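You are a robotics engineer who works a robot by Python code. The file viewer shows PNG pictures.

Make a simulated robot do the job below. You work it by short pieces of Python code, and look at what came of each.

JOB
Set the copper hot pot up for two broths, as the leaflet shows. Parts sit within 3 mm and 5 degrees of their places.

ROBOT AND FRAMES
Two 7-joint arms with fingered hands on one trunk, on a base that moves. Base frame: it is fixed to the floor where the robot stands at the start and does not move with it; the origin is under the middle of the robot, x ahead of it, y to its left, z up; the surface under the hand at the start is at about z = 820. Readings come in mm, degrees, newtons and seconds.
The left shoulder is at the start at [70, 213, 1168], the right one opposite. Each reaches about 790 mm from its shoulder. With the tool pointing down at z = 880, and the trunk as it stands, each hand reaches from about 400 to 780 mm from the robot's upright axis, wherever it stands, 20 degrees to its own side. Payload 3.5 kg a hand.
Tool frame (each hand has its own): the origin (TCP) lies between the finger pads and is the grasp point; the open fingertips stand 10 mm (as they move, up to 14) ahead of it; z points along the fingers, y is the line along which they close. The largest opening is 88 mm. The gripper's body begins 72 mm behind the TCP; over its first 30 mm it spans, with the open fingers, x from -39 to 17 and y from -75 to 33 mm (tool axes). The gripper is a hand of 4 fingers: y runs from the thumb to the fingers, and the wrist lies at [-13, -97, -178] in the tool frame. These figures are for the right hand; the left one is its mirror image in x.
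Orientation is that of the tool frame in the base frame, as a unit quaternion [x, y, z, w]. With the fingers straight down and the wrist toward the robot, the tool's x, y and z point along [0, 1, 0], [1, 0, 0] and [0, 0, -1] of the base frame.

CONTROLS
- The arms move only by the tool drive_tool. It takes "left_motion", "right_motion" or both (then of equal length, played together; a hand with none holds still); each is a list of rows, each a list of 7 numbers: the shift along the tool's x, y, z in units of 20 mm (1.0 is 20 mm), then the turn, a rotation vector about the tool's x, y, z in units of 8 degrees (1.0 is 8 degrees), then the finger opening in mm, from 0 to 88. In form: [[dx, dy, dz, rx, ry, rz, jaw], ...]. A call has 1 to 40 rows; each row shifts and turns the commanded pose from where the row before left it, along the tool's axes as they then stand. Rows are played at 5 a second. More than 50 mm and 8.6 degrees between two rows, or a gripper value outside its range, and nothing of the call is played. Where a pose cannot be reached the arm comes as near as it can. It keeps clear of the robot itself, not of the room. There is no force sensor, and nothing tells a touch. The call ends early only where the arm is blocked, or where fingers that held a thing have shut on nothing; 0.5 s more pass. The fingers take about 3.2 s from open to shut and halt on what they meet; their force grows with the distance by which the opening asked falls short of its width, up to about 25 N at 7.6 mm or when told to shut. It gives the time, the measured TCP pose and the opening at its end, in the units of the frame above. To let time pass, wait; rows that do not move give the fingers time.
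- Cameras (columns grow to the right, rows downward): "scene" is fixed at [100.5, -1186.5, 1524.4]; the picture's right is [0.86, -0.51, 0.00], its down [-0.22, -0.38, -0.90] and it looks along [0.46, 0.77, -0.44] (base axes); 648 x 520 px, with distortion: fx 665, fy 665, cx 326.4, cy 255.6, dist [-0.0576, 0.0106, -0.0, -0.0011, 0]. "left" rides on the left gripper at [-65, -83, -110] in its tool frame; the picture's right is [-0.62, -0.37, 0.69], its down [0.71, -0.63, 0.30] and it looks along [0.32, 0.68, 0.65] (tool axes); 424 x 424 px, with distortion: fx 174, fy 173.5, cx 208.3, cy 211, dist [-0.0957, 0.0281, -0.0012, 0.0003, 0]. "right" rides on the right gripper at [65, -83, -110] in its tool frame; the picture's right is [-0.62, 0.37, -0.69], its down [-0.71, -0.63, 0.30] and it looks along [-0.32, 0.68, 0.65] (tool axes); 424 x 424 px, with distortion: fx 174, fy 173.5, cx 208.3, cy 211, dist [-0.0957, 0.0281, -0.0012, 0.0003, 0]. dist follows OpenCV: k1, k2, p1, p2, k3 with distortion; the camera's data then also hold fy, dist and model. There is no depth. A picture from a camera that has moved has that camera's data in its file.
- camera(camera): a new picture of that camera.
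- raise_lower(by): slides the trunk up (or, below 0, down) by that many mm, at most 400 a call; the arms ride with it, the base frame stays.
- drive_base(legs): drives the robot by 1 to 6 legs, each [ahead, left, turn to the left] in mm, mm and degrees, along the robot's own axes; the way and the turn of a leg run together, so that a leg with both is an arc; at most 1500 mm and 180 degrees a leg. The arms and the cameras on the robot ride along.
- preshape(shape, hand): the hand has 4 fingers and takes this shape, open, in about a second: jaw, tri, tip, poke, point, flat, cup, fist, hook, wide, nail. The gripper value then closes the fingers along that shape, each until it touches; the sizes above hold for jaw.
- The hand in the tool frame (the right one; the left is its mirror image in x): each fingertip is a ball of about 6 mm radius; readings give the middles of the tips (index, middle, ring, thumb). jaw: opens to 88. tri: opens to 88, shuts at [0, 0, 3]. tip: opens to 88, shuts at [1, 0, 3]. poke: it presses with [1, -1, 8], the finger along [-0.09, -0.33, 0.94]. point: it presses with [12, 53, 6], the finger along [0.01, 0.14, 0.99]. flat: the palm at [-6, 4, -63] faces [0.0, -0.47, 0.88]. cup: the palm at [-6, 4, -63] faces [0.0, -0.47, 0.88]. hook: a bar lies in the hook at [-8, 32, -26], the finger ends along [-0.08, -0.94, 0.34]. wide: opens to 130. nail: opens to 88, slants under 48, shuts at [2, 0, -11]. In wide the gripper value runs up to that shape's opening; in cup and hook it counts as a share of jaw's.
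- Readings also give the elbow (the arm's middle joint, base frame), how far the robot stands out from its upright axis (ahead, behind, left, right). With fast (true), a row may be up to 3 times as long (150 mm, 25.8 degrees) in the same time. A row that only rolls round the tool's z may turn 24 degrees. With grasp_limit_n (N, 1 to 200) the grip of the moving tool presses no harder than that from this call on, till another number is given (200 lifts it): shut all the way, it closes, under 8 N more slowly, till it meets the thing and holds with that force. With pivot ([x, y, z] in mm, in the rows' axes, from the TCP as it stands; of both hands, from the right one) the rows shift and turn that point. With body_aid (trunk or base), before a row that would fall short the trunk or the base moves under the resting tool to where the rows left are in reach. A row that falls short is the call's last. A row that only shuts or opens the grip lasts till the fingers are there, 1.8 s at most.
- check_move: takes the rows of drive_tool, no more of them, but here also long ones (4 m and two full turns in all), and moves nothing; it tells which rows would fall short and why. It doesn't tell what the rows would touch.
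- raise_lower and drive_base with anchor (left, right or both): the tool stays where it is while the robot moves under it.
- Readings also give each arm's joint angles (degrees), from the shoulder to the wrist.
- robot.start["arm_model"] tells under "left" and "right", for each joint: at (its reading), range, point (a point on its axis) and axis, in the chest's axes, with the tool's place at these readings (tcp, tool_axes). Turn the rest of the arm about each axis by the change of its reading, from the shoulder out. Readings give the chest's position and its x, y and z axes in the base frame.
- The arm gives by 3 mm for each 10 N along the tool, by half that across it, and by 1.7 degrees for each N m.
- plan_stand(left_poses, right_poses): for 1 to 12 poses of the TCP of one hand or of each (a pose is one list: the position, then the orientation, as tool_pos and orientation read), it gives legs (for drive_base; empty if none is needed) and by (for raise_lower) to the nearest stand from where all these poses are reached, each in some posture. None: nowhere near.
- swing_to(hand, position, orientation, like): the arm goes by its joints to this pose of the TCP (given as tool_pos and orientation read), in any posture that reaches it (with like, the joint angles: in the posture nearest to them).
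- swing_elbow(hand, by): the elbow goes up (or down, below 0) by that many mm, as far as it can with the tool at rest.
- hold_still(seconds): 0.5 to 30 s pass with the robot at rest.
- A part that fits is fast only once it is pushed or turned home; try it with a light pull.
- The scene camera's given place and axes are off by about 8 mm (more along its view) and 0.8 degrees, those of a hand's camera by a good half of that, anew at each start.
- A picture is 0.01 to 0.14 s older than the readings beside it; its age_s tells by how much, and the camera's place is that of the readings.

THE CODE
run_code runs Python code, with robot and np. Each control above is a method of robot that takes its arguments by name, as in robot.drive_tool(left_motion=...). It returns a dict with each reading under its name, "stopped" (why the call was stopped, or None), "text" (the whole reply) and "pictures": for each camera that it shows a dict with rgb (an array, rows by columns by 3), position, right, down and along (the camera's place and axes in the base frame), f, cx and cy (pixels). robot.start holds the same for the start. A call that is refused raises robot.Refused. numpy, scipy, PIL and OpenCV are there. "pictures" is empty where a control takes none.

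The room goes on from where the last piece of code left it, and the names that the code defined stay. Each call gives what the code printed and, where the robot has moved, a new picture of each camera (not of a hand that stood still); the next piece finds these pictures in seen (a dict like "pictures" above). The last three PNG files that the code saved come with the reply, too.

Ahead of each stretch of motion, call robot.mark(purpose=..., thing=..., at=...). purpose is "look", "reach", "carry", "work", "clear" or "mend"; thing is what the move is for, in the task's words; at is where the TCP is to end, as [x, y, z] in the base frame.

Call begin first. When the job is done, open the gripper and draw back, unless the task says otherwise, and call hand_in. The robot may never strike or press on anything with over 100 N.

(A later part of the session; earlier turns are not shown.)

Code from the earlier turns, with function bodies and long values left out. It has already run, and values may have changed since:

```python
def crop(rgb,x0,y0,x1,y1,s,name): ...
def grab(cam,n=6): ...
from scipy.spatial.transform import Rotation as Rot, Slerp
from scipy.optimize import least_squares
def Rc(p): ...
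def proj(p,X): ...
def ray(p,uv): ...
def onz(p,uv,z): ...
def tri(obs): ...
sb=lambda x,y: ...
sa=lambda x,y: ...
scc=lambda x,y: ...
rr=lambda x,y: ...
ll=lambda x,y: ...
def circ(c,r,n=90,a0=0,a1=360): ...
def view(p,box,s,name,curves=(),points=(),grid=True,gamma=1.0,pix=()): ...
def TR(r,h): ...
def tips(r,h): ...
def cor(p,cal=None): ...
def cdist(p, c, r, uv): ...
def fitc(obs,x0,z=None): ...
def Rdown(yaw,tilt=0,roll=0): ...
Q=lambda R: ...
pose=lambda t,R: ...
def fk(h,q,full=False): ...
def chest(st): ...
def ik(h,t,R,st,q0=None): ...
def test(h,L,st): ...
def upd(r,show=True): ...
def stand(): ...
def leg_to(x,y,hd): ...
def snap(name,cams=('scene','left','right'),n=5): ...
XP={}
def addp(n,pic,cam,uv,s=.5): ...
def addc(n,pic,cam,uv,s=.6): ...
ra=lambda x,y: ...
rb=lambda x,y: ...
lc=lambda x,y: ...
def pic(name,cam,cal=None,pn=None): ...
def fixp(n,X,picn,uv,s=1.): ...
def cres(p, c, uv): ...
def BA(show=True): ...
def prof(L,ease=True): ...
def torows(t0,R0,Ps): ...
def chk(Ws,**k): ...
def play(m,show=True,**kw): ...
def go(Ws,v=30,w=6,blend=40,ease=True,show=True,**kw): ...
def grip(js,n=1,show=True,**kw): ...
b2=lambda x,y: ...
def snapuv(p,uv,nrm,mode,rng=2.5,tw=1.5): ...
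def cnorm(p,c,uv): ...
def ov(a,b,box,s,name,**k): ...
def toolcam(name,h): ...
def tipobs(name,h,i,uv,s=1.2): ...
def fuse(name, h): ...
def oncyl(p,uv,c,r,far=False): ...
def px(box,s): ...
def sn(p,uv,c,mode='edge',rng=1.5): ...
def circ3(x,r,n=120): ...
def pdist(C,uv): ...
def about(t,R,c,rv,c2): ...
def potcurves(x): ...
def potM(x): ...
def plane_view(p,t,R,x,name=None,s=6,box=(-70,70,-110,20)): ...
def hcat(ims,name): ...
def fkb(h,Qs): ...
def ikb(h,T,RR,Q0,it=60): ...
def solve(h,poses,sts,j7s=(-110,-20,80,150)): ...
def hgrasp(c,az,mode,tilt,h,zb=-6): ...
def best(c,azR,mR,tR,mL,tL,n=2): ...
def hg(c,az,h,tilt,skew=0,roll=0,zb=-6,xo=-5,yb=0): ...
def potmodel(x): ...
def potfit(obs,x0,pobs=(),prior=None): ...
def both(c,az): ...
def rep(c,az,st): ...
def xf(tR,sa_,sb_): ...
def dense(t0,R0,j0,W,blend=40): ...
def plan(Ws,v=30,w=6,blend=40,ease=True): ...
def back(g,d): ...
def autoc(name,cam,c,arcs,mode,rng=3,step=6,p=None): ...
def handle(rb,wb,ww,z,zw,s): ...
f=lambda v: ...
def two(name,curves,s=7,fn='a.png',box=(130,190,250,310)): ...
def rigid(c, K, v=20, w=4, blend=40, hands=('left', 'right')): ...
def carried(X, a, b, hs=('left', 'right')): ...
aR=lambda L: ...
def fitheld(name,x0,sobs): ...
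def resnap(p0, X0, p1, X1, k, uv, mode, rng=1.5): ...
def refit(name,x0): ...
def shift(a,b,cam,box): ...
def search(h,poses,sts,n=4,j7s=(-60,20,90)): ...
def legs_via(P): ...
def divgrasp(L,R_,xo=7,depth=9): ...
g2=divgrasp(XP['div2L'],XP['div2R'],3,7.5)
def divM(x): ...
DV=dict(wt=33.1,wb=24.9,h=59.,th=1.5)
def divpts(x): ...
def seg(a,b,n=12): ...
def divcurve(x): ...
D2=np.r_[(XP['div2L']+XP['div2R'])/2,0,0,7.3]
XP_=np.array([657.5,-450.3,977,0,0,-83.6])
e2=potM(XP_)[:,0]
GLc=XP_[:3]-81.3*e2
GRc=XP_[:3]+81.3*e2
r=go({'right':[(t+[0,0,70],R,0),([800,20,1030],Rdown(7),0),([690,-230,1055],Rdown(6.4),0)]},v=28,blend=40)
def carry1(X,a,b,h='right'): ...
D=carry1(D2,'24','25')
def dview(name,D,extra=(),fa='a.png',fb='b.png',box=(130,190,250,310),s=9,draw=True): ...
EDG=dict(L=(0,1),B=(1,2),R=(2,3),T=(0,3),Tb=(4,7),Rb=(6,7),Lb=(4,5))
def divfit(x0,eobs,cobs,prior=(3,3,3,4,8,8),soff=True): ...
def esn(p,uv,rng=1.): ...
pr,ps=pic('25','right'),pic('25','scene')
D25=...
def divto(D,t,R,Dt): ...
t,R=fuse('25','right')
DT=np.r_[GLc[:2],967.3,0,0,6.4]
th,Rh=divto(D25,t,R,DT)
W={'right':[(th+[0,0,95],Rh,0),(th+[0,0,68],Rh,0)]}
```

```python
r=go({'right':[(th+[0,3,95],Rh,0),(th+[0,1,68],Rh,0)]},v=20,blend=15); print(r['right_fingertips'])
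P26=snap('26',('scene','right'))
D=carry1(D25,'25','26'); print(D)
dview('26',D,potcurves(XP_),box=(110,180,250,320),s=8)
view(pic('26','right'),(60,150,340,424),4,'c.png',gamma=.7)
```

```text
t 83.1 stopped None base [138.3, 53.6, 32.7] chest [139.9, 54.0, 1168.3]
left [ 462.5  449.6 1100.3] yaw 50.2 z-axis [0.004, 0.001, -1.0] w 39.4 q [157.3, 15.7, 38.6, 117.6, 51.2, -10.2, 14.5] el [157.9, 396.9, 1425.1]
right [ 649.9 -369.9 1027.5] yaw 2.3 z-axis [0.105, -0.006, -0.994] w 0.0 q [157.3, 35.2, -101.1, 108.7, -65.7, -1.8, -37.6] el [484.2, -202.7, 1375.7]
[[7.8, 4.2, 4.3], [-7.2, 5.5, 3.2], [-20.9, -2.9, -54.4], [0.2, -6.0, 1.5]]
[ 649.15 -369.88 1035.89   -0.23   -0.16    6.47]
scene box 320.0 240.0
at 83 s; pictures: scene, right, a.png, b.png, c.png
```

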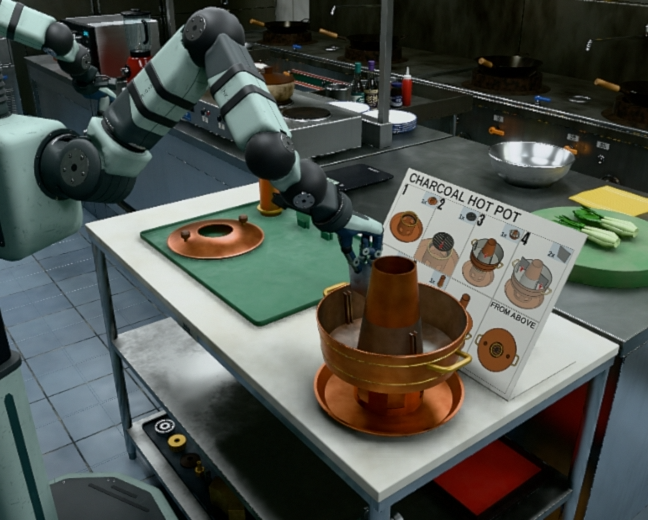

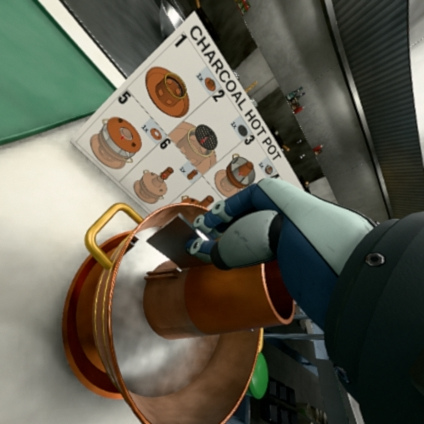

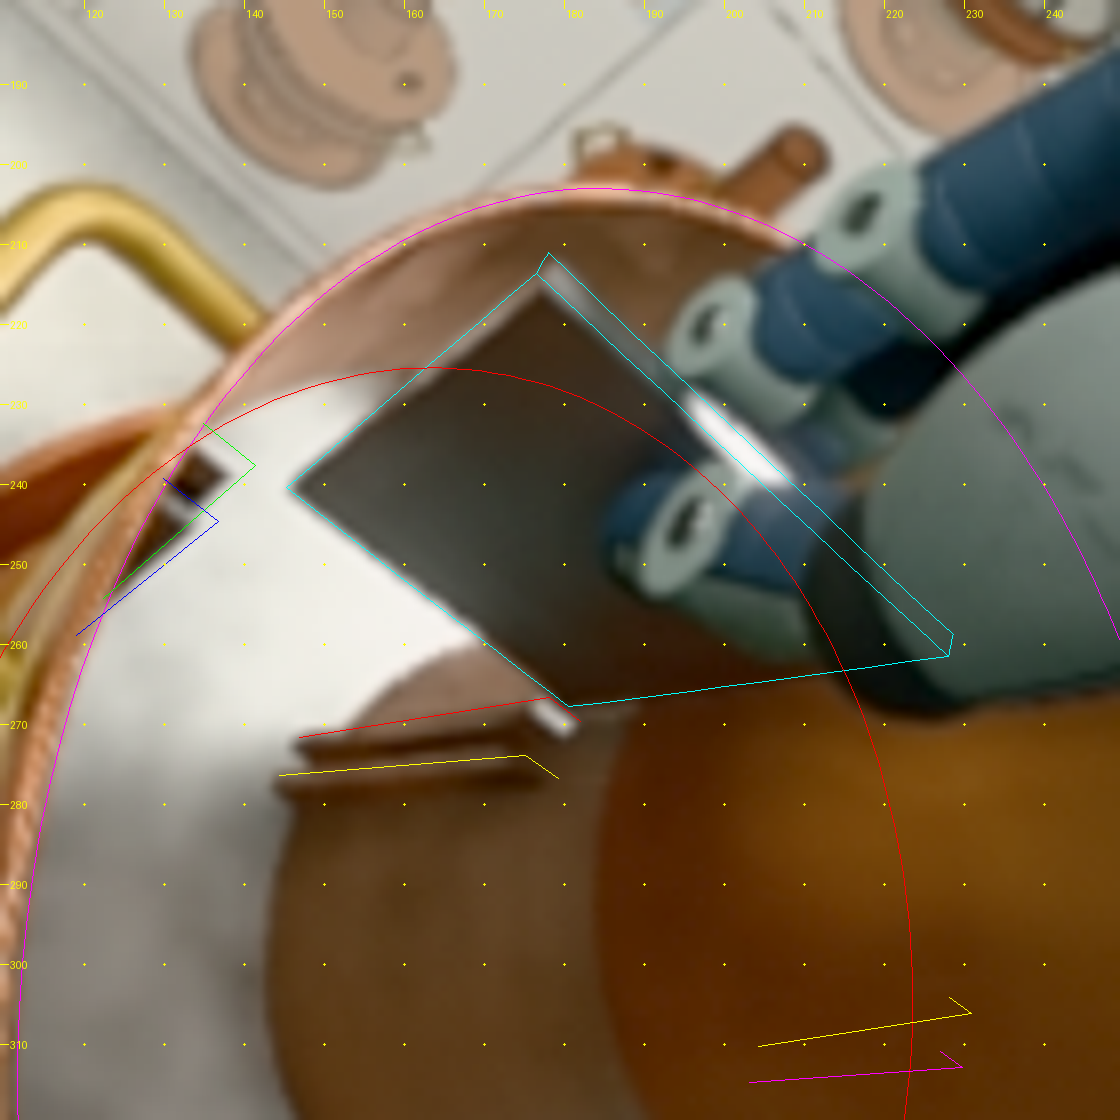

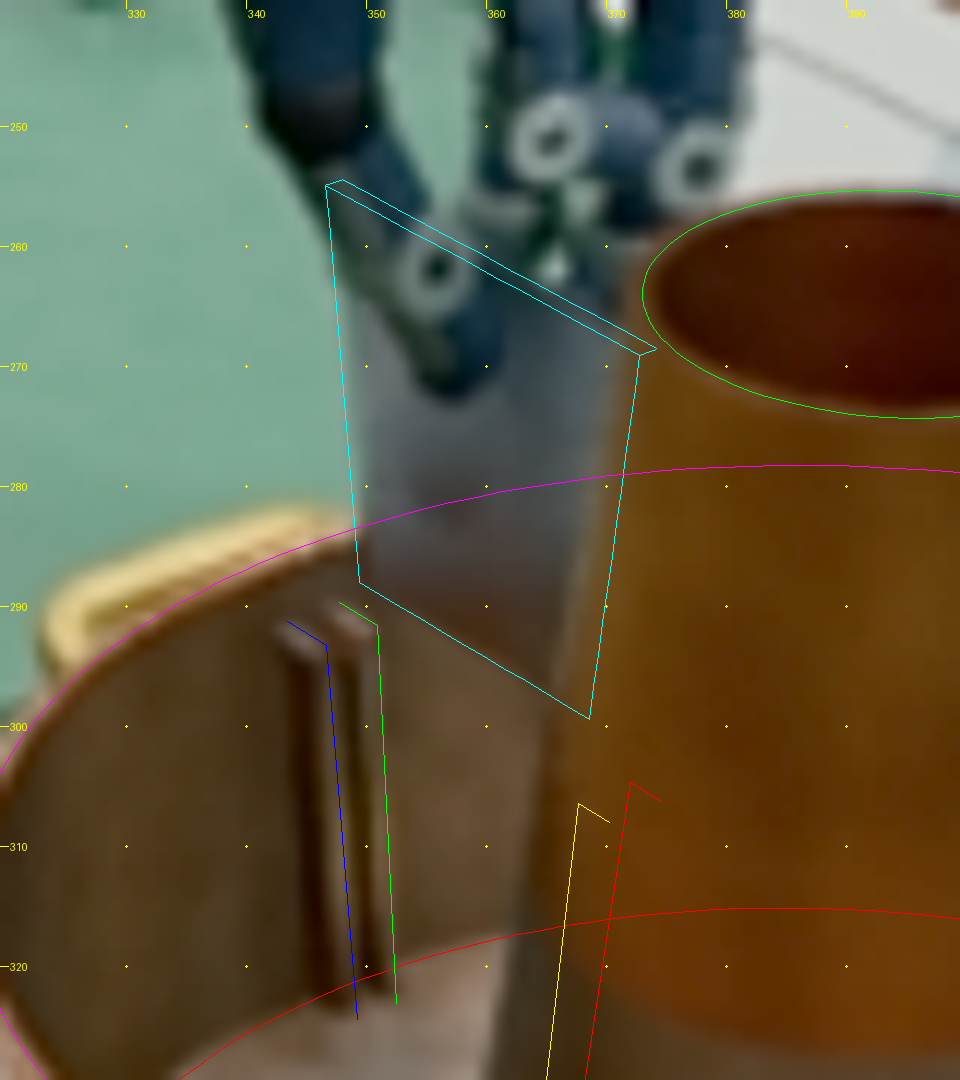

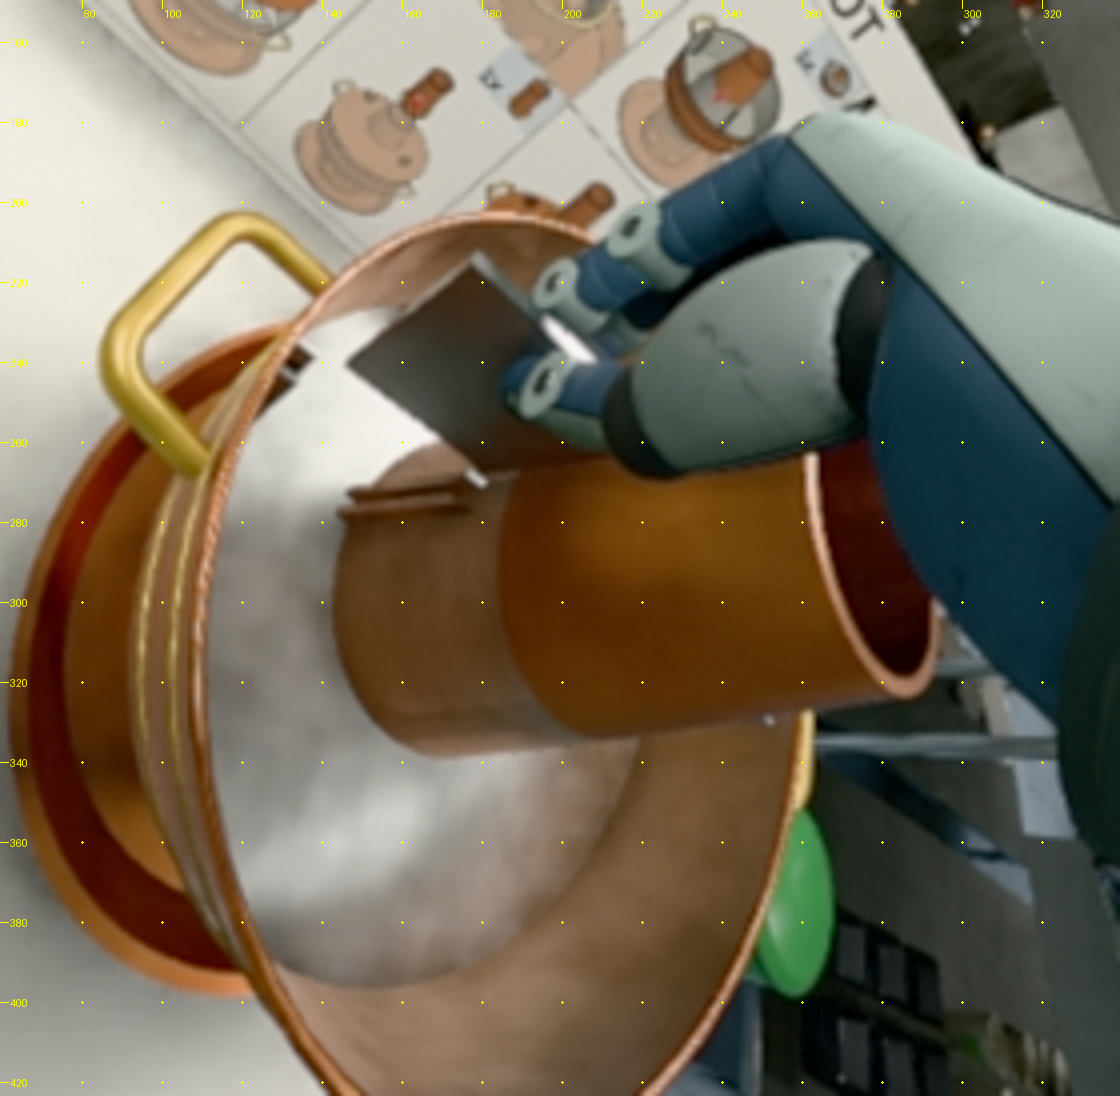

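```python
pr,ps=pic('26','right'),pic('26','scene'); c26=px((60,150),4); cR=np.r_[XP_[:3],118.3]
ob=[(pr,'rim',sn(pr,c26([(570,232),(490,216),(400,236),(320,305),(250,410),(210,530),(198,660),(212,820),(260,970),(335,1095),(665,1100),(735,980),(785,830),(798,740)]),cR,1.2,1.)),
(pr,'chim',c26([(811,470),(820,550),(850,635),(885,680),(915,685),(936,645)])),
(pr,'hn',c26([(195,462),(150,420),(121,375),(124,335),(170,282),(215,236),(245,223),(275,243),(318,285)])),
(pr,'floor',sn(pr,c26([(325,322),(360,310),(385,307),(300,975),(370,988),(450,975),(530,935)]),cR-[0,0,69,9],'edge',1.5))]
X26=potfit(ob,XP_,[(pr,[-52.8,4.7,-10.5],(176.2,267.4)),(pr,[-46.3,4.7,-10.5],(180.8,271.2)),(pr,[-60,3.6,-68.9],(145.7,272.8)),(pr,[-60,-3.6,-68.9],(143.6,277.9))],prior=[5,5,1,.15,.15,2])
D26=divfit(D,[(pr,'L',esn(pr,[(149,238),(154,233.7),(164,225.3),(169,221),(174,216.8)])),(pr,'Tb',esn(pr,[(181,214.3),(184,217.3),(187,220.3)])),(pr,'T',esn(pr,[(179,217),(182,220),(185,223)])),(pr,'B',esn(pr,[(149,243),(156,248.5),(162,253.2),(167,257.2),(173,262),(176,264.3)])),(pr,'R',[(186,267.2),(192,266.3),(200,265)]),
 (ps,'L',esn(ps,[(348.5,266),(349,272),(349.5,279)])),(ps,'B',esn(ps,[(353,289.6),(358,292.6),(363,295.6)]))],[(pr,1,(146,240.4)),(pr,2,(180.3,268))],prior=[2,2,2,.6,.8,.8])
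def rel(D,X,side):
    M=potM(X); P=(divpts(D)-X[:3])@M; C=(P[:4]+P[4:])/2; print('corners in pot frame (r, off-plane, z):',(C*[side,1,1]).round(1).tolist())
rel(D26,X26,-1); rel(D,X26,-1)
dview('26',D26,potcurves(X26),box=(110,180,250,320),s=8)
```

```text
pot [ 655.31 -449.23  977.27   -0.03    0.02  -83.48] rms 0.86
div [ 649.55 -371.23 1035.1     0.73   -0.46    7.01    0.34   -0.11] sd [0.64 0.3  0.7  0.36 0.35 0.42 0.38 0.41] rms 0.64
corners in pot frame (r, off-plane, z): [[111.2, 2.8, 58.3], [103.8, 3.4, -0.8], [54.0, 3.8, -1.5], [45.0, 3.4, 57.4]]
corners in pot frame (r, off-plane, z): [[112.6, 2.9, 58.5], [104.2, 3.1, -0.4], [54.4, 3.0, -0.2], [46.4, 2.8, 58.8]]
scene box 320.0 240.0
at 83 s; pictures: a.png, b.png
```

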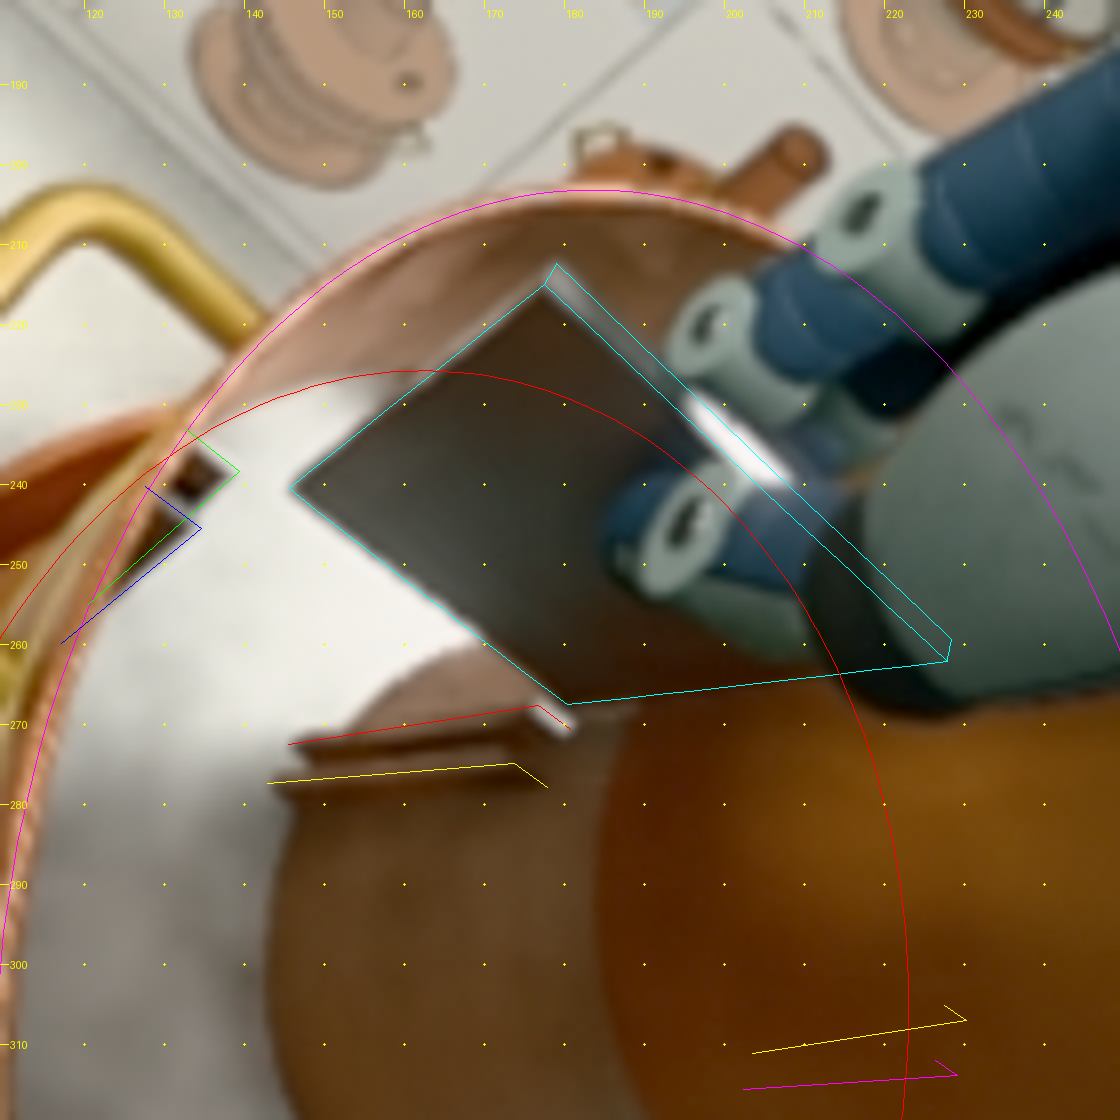

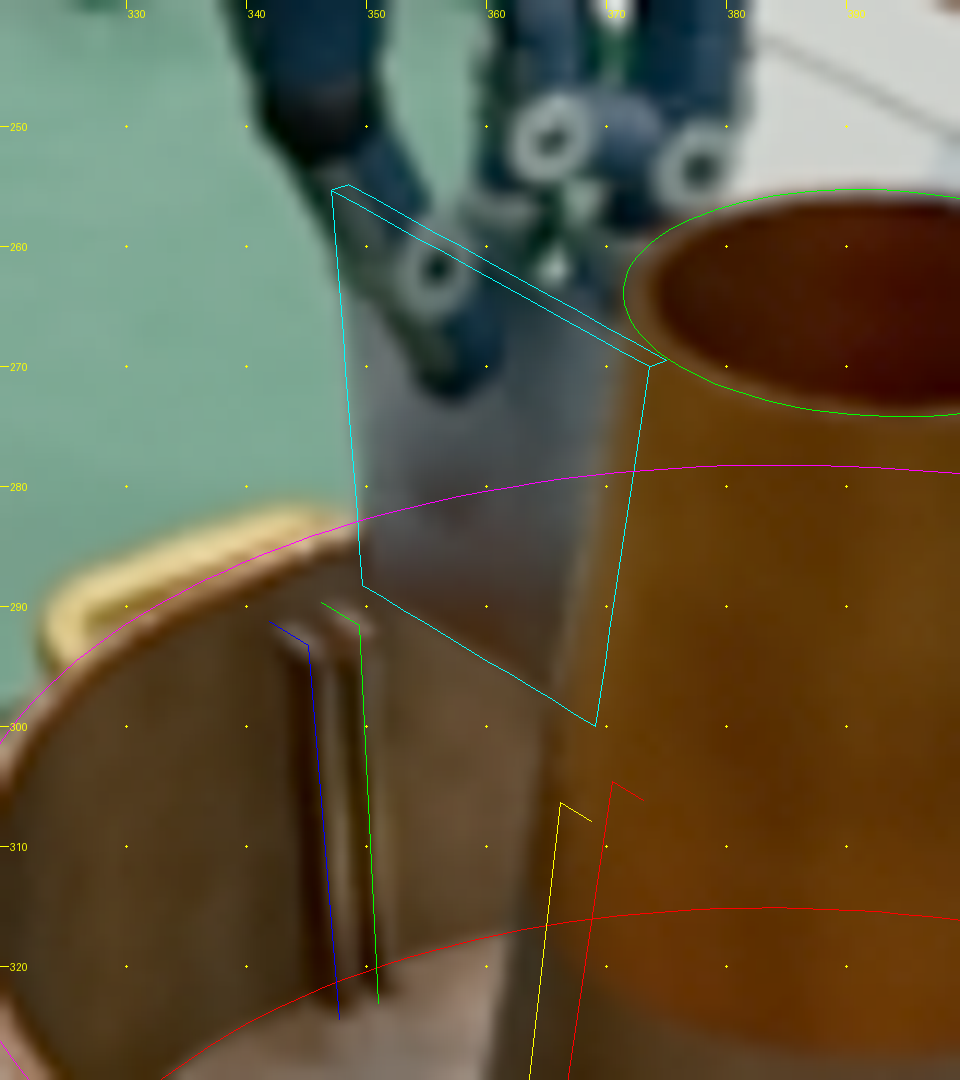

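```python
t,R=fuse('26','right'); en=potM(XP_)[:,1]
d=-2.9*en-2.1*e2
r=go({'right':[(t+d+[0,0,-6],R,0),(t+d+[0,0,-20],R,0)]},v=5,blend=3)
P27=snap('27',('scene','right'))
def track_pot(name,ref,Xref,obref,x0,prior=(5,5,.7,.1,.1,1)):
    p=pic(name,'right'); X=np.array(x0); md=dict(rim=1.3,chim=1.5,hn=2.5,hf=2.5,floor='edge')
    for rng in (3.5,2):
        ob=[]
        for _,k,uv in obref:
            q=resnap(pic(ref,'right'),Xref,p,X,k,uv,md[k],rng); q=q[(q.min(1)>3)&(q.max(1)<420)]
            if k[0]!='h' and len(q): ob.append((p,k,q))
        X=potfit(ob,np.r_[X[:2],x0[2:]],prior=prior)
    return X,ob
X27,ob27=track_pot('27','26',X26,ob,X26); X26b,_=track_pot('26','26',X26,ob,X26)
D=carry1(D26,'26','27'); rel(D,X27,-1); rel(D26,X26b,-1)
dview('27',D,potcurves(X27),box=(120,200,220,300),s=11)
view(pic('27','right'),(120,200,220,300),11,'c.png',gamma=.6)
```

```text
t 84.7 stopped None base [138.3, 53.6, 32.7] chest [138.9, 53.3, 1168.1]
left [ 462.5  449.4 1100.5] yaw 50.2 z-axis [0.004, 0.001, -1.0] w 39.4 q [157.4, 15.7, 38.7, 117.5, 51.3, -10.4, 14.5] el [156.0, 394.1, 1427.1]
right [ 647.4 -368.7 1008.7] yaw 2.3 z-axis [0.105, -0.006, -0.994] w 0.0 q [153.1, 37.8, -100.6, 109.6, -68.9, 2.1, -38.9] el [500.4, -207.4, 1366.0]
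pot [ 656.61 -449.35  976.85   -0.04    0.02  -83.46] rms 1.72
pot [ 656.62 -449.47  976.63   -0.04    0.01  -83.47] rms 0.86
pot [ 655.89 -449.53  977.17   -0.05    0.04  -83.53] rms 0.85
pot [ 655.89 -449.48  977.19   -0.05    0.04  -83.5 ] rms 0.51
corners in pot frame (r, off-plane, z): [[113.5, -0.8, 39.3], [106.2, -0.2, -19.8], [56.4, 0.2, -20.5], [47.3, -0.3, 38.4]]
corners in pot frame (r, off-plane, z): [[111.5, 2.2, 58.4], [104.1, 2.8, -0.7], [54.3, 3.2, -1.4], [45.3, 2.8, 57.5]]
scene box 320.0 250.0
at 85 s; pictures: scene, right, a.png, b.png, c.png
```

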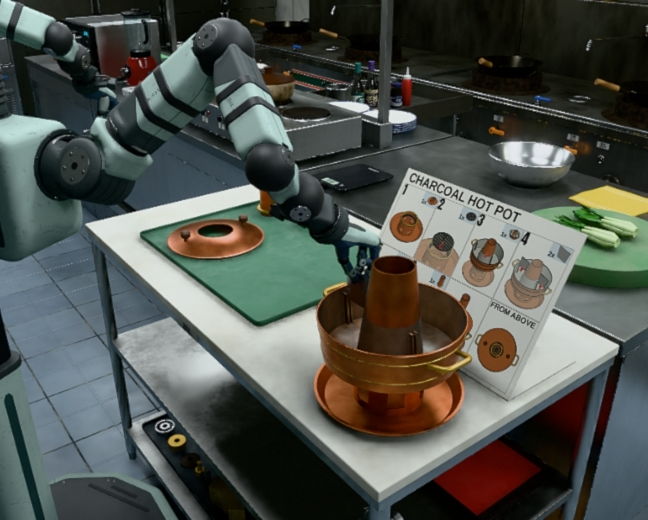

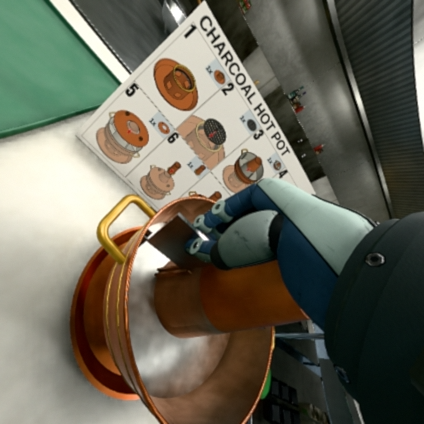

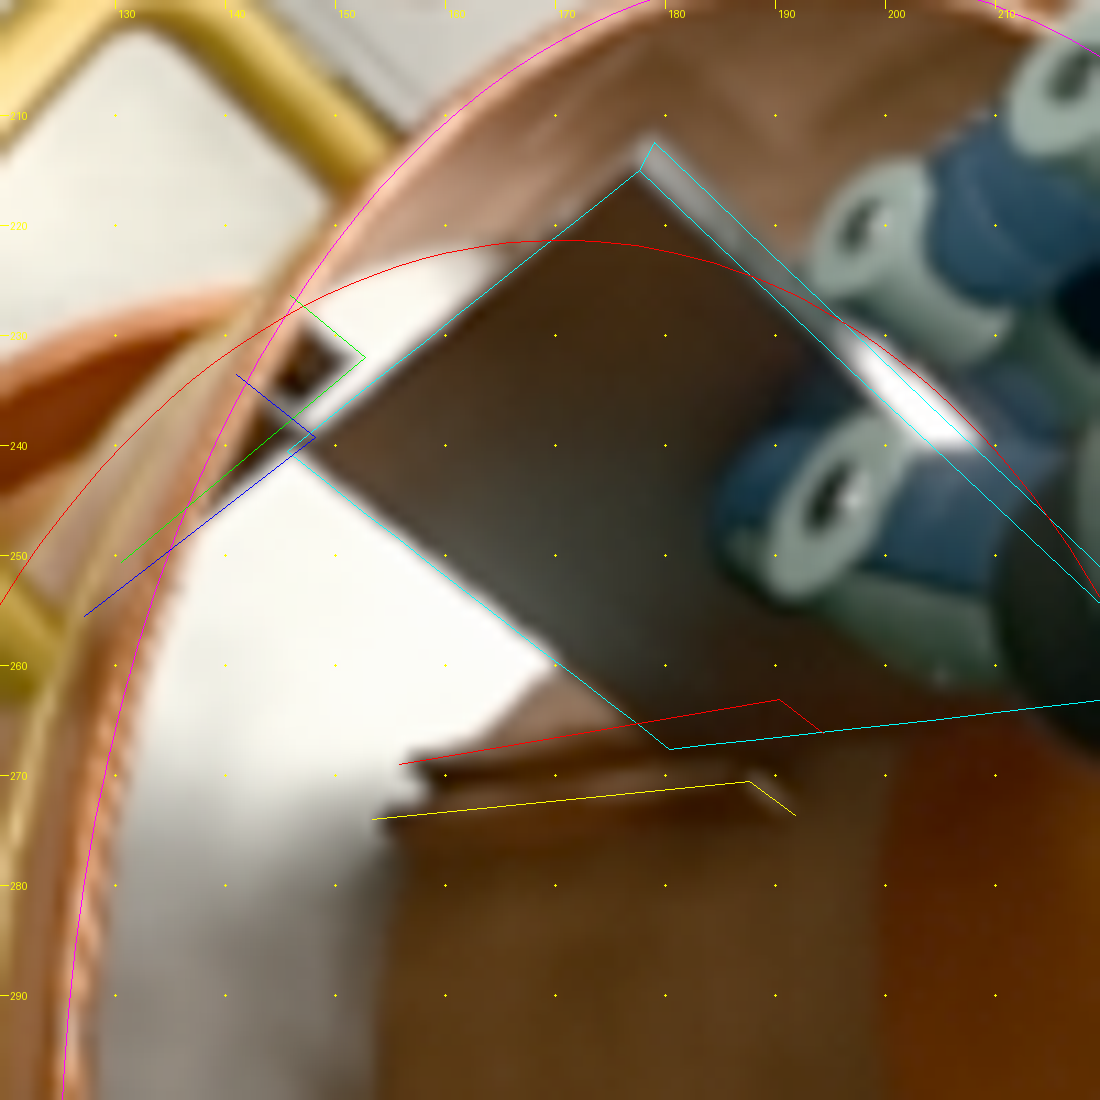

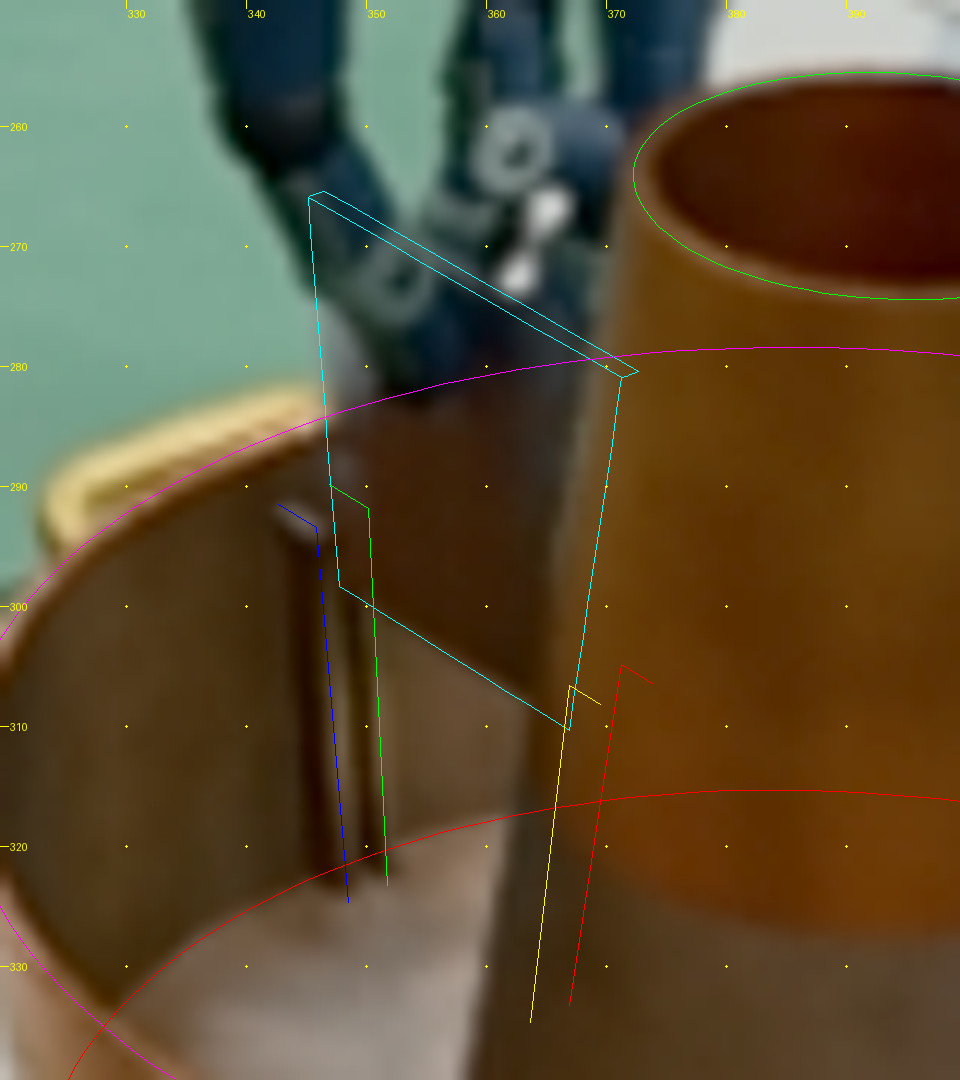

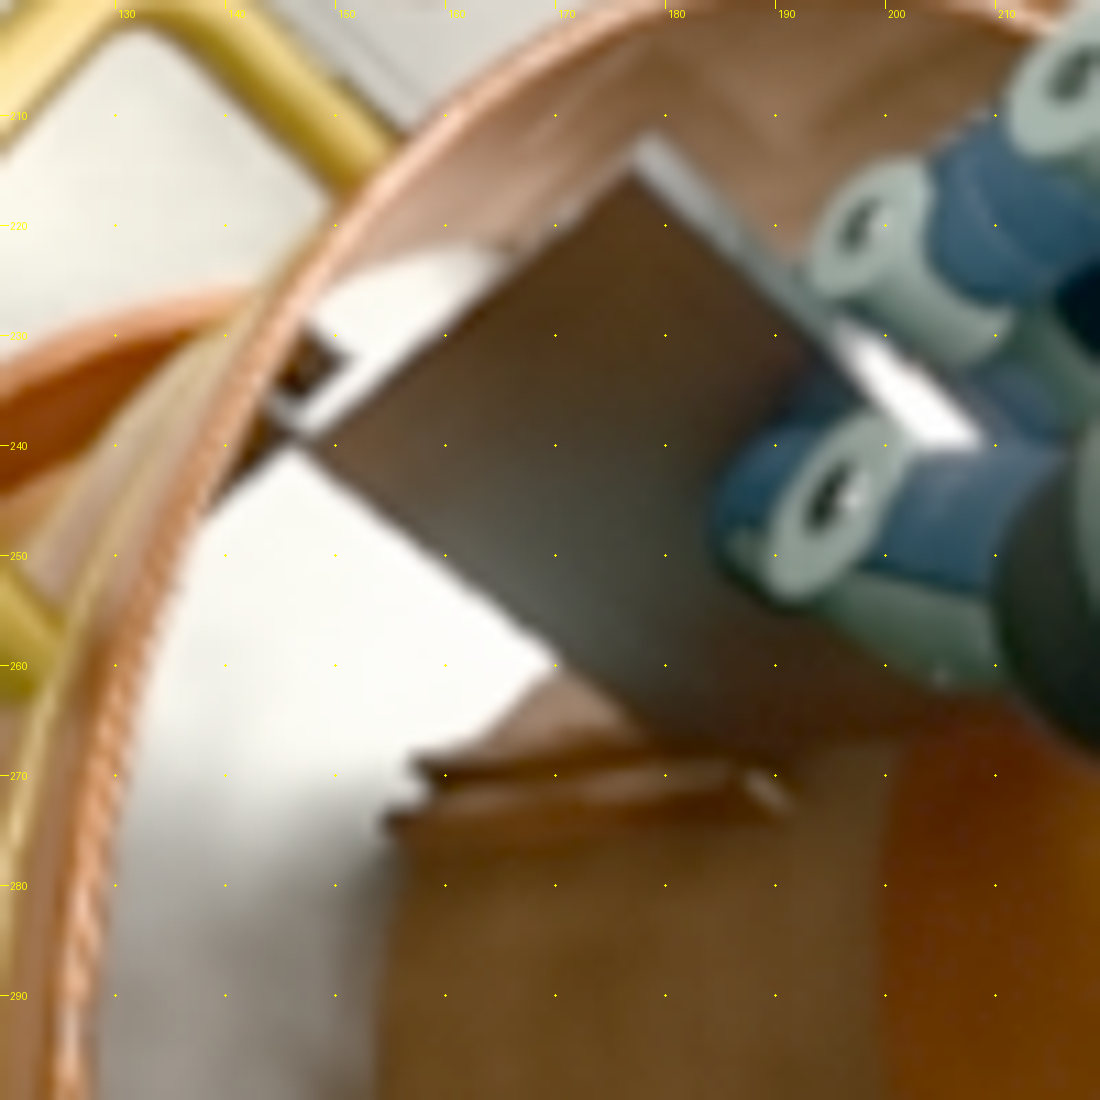

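```python
t,R=fuse('27','right')
r=go({'right':[(t+[0,0.3,-48.5],R,0)]},v=6); print(r['right_fingertips'])
P28=snap('28',('scene','right'))
X28,_=track_pot('28','26',X26,[o for o in ob if o[1]!='chim'],X26)
D=carry1(D26,'26','28'); rel(D,X28,-1)
dview('28',D,potcurves(X28),box=(130,180,260,310),s=8)
view(pic('28','right'),(130,180,260,310),8,'c.png',gamma=.6)
print(shift('22','28','scene',(376,258,414,278)))
```

```text
t 87.0 stopped None base [138.3, 53.6, 32.7] chest [138.1, 53.0, 1167.6]
left [ 462.2  450.  1100.1] yaw 50.2 z-axis [0.004, 0.001, -1.0] w 39.4 q [157.2, 15.5, 38.7, 117.4, 51.2, -10.4, 14.5] el [160.2, 395.0, 1428.2]
right [ 648.1 -367.5  963.4] yaw 2.3 z-axis [0.11, -0.009, -0.994] w 0.0 q [151.5, 43.7, -95.6, 109.5, -66.2, 7.3, -43.0] el [506.8, -224.1, 1339.6]
[[7.8, 4.2, 4.3], [-7.2, 6.2, 1.9], [-20.9, -2.9, -54.4], [-0.9, -5.9, 1.7]]
pot [ 656.16 -448.6   977.55   -0.01    0.01  -83.48] rms 1.16
pot [ 656.05 -448.47  977.58   -0.01    0.01  -83.48] rms 0.87
corners in pot frame (r, off-plane, z): [[115.1, 0.8, -4.6], [107.5, 1.7, -63.7], [57.7, 2.2, -64.2], [48.9, 1.5, -5.3]]
scene box 320.0 280.0
(array([0.08, 0.19]), 0.986)
at 87 s; pictures: scene, right, a.png, b.png, c.png
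```

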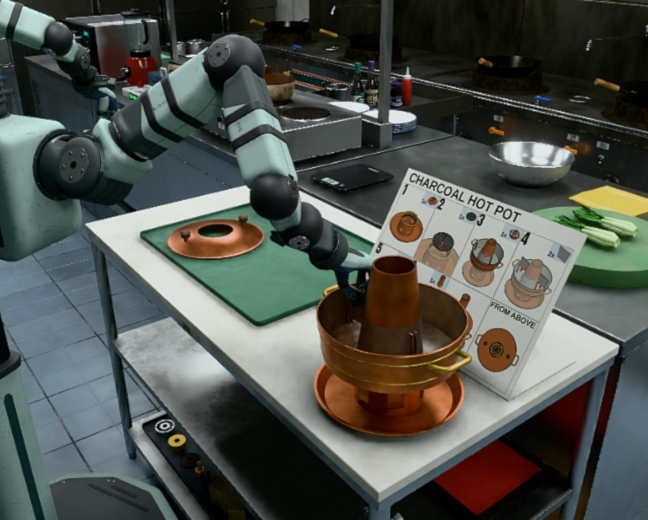

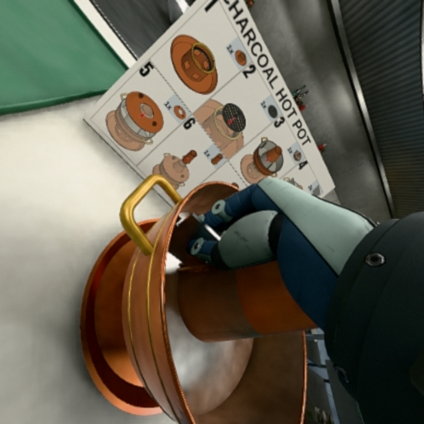

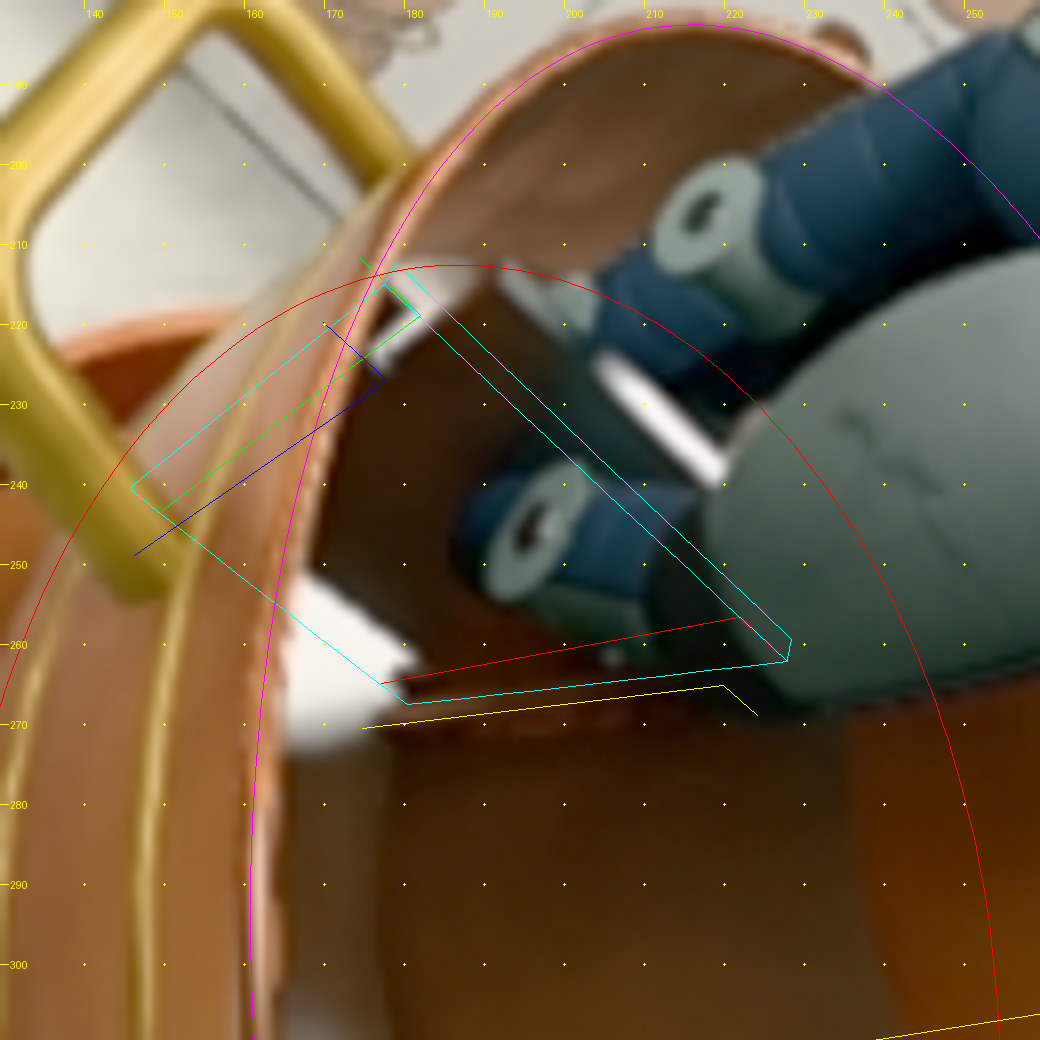

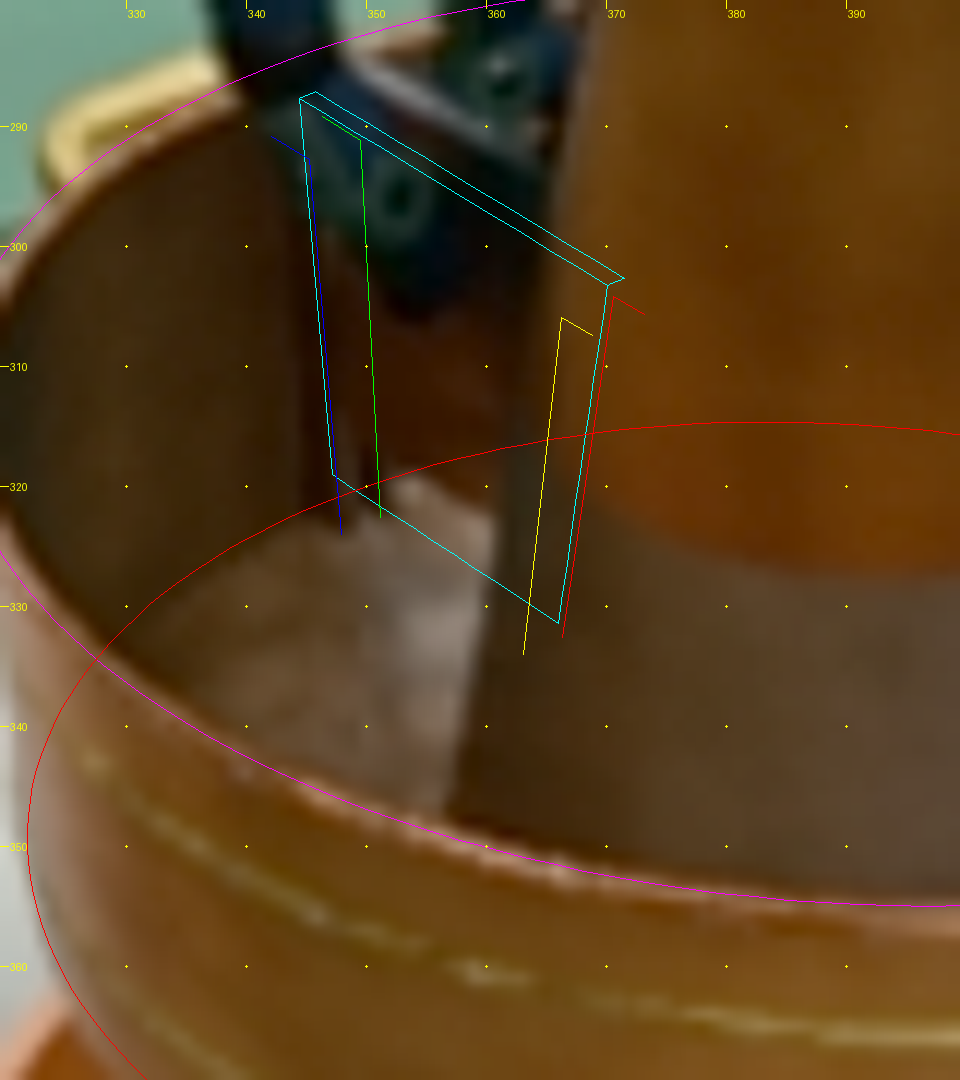

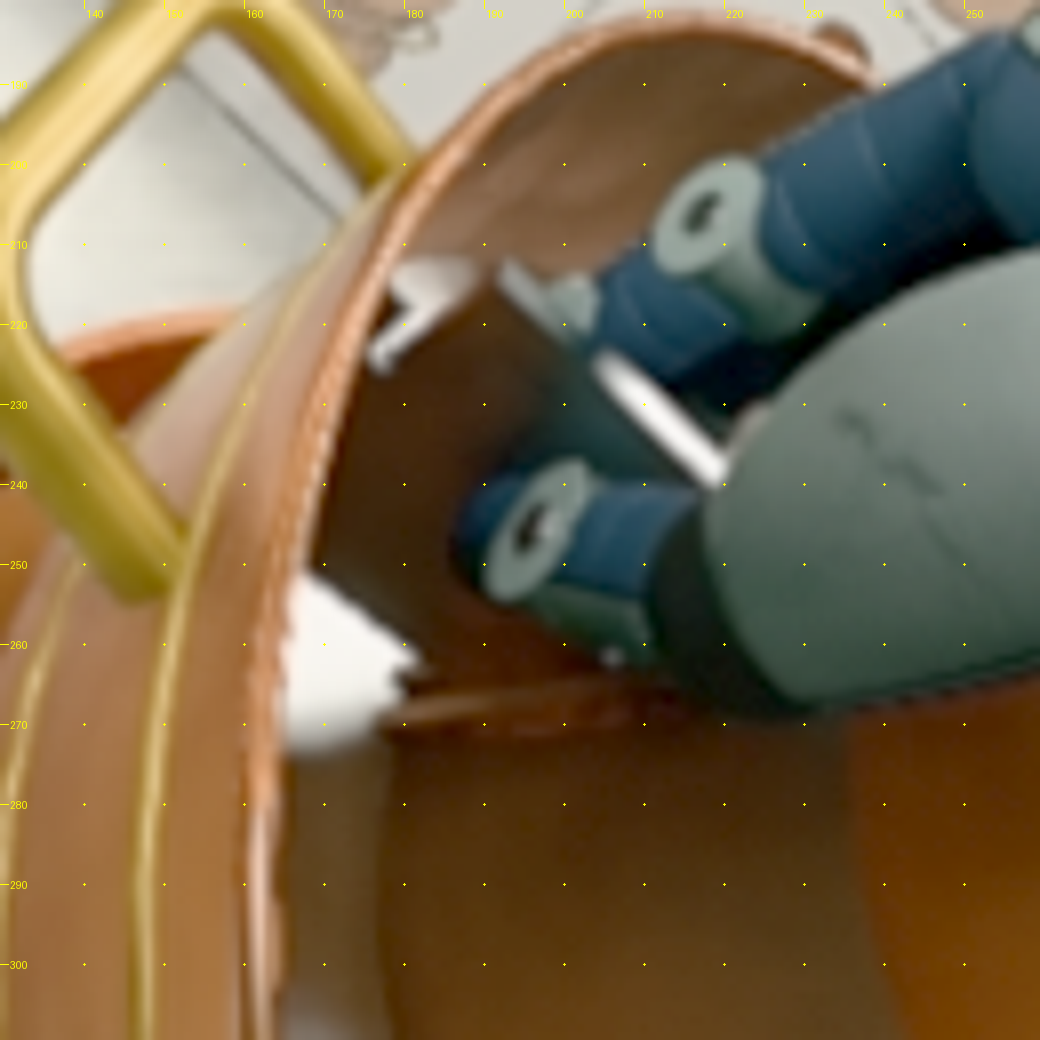

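```python
pr,ps=pic('28','right'),pic('28','scene')
EDG['Tc']=(8,9); _dp=divpts
def divpts(x): P=_dp(x); return np.r_[P,[(P[0]+P[4])/2,(P[3]+P[7])/2]]
def rel(D,X,side):
    M=potM(X); P=(divpts(D)-X[:3])@M; C=(P[:4]+P[4:8])/2; print('corners in pot frame (r, off-plane, z):',(C*[side,1,1]).round(1).tolist())
D28=divfit(D+[0,-4,9,0,0,0],[(pr,'L',esn(pr,[(179,225.2),(182,222.7),(185,220.2),(187.5,218)])),(pr,'Tc',[(194,214.3),(197,217.2),(206,225.6),(212,231.3),(218,237)]),(pr,'B',esn(pr,[(169,252.5),(173,255.5),(177,258.5),(180,260.8)])),
 (ps,'Tc',[(350.5,286),(354,287.8),(358,290.2),(363,292.8)]),(ps,'B',esn(ps,[(355,319.7),(357,321),(359.5,322.4)]))],[(pr,4,(193,211.6)),(pr,0,(191.8,214.3))],prior=[1.5,8,8,6,3,4])
rel(D28,X28,-1)
t,R=toolcam('28','right'); print('pinch point in pot frame',(t+R@[0,-.3,3]-X28[:3])@potM(X28))
dview('28',D28,potcurves(X28),box=(155,200,235,280),s=13)
view(pic('28','scene'),(330,275,380,335),18,'c.png',gamma=.45)
```

```text
div [ 647.88 -371.31  985.08   -0.6    -0.02    7.61   -0.37    0.93] sd [1.28 0.53 1.18 1.27 0.55 1.55 0.63 0.43] rms 0.41
corners in pot frame (r, off-plane, z): [[110.7, 0.0, 7.2], [101.9, 0.2, -51.7], [52.1, 1.2, -51.2], [44.5, 1.3, 7.9]]
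pinch point in pot frame [-83.12   1.47 -15.7 ]
scene box 320.0 270.0
at 87 s; pictures: a.png, b.png, c.png
```

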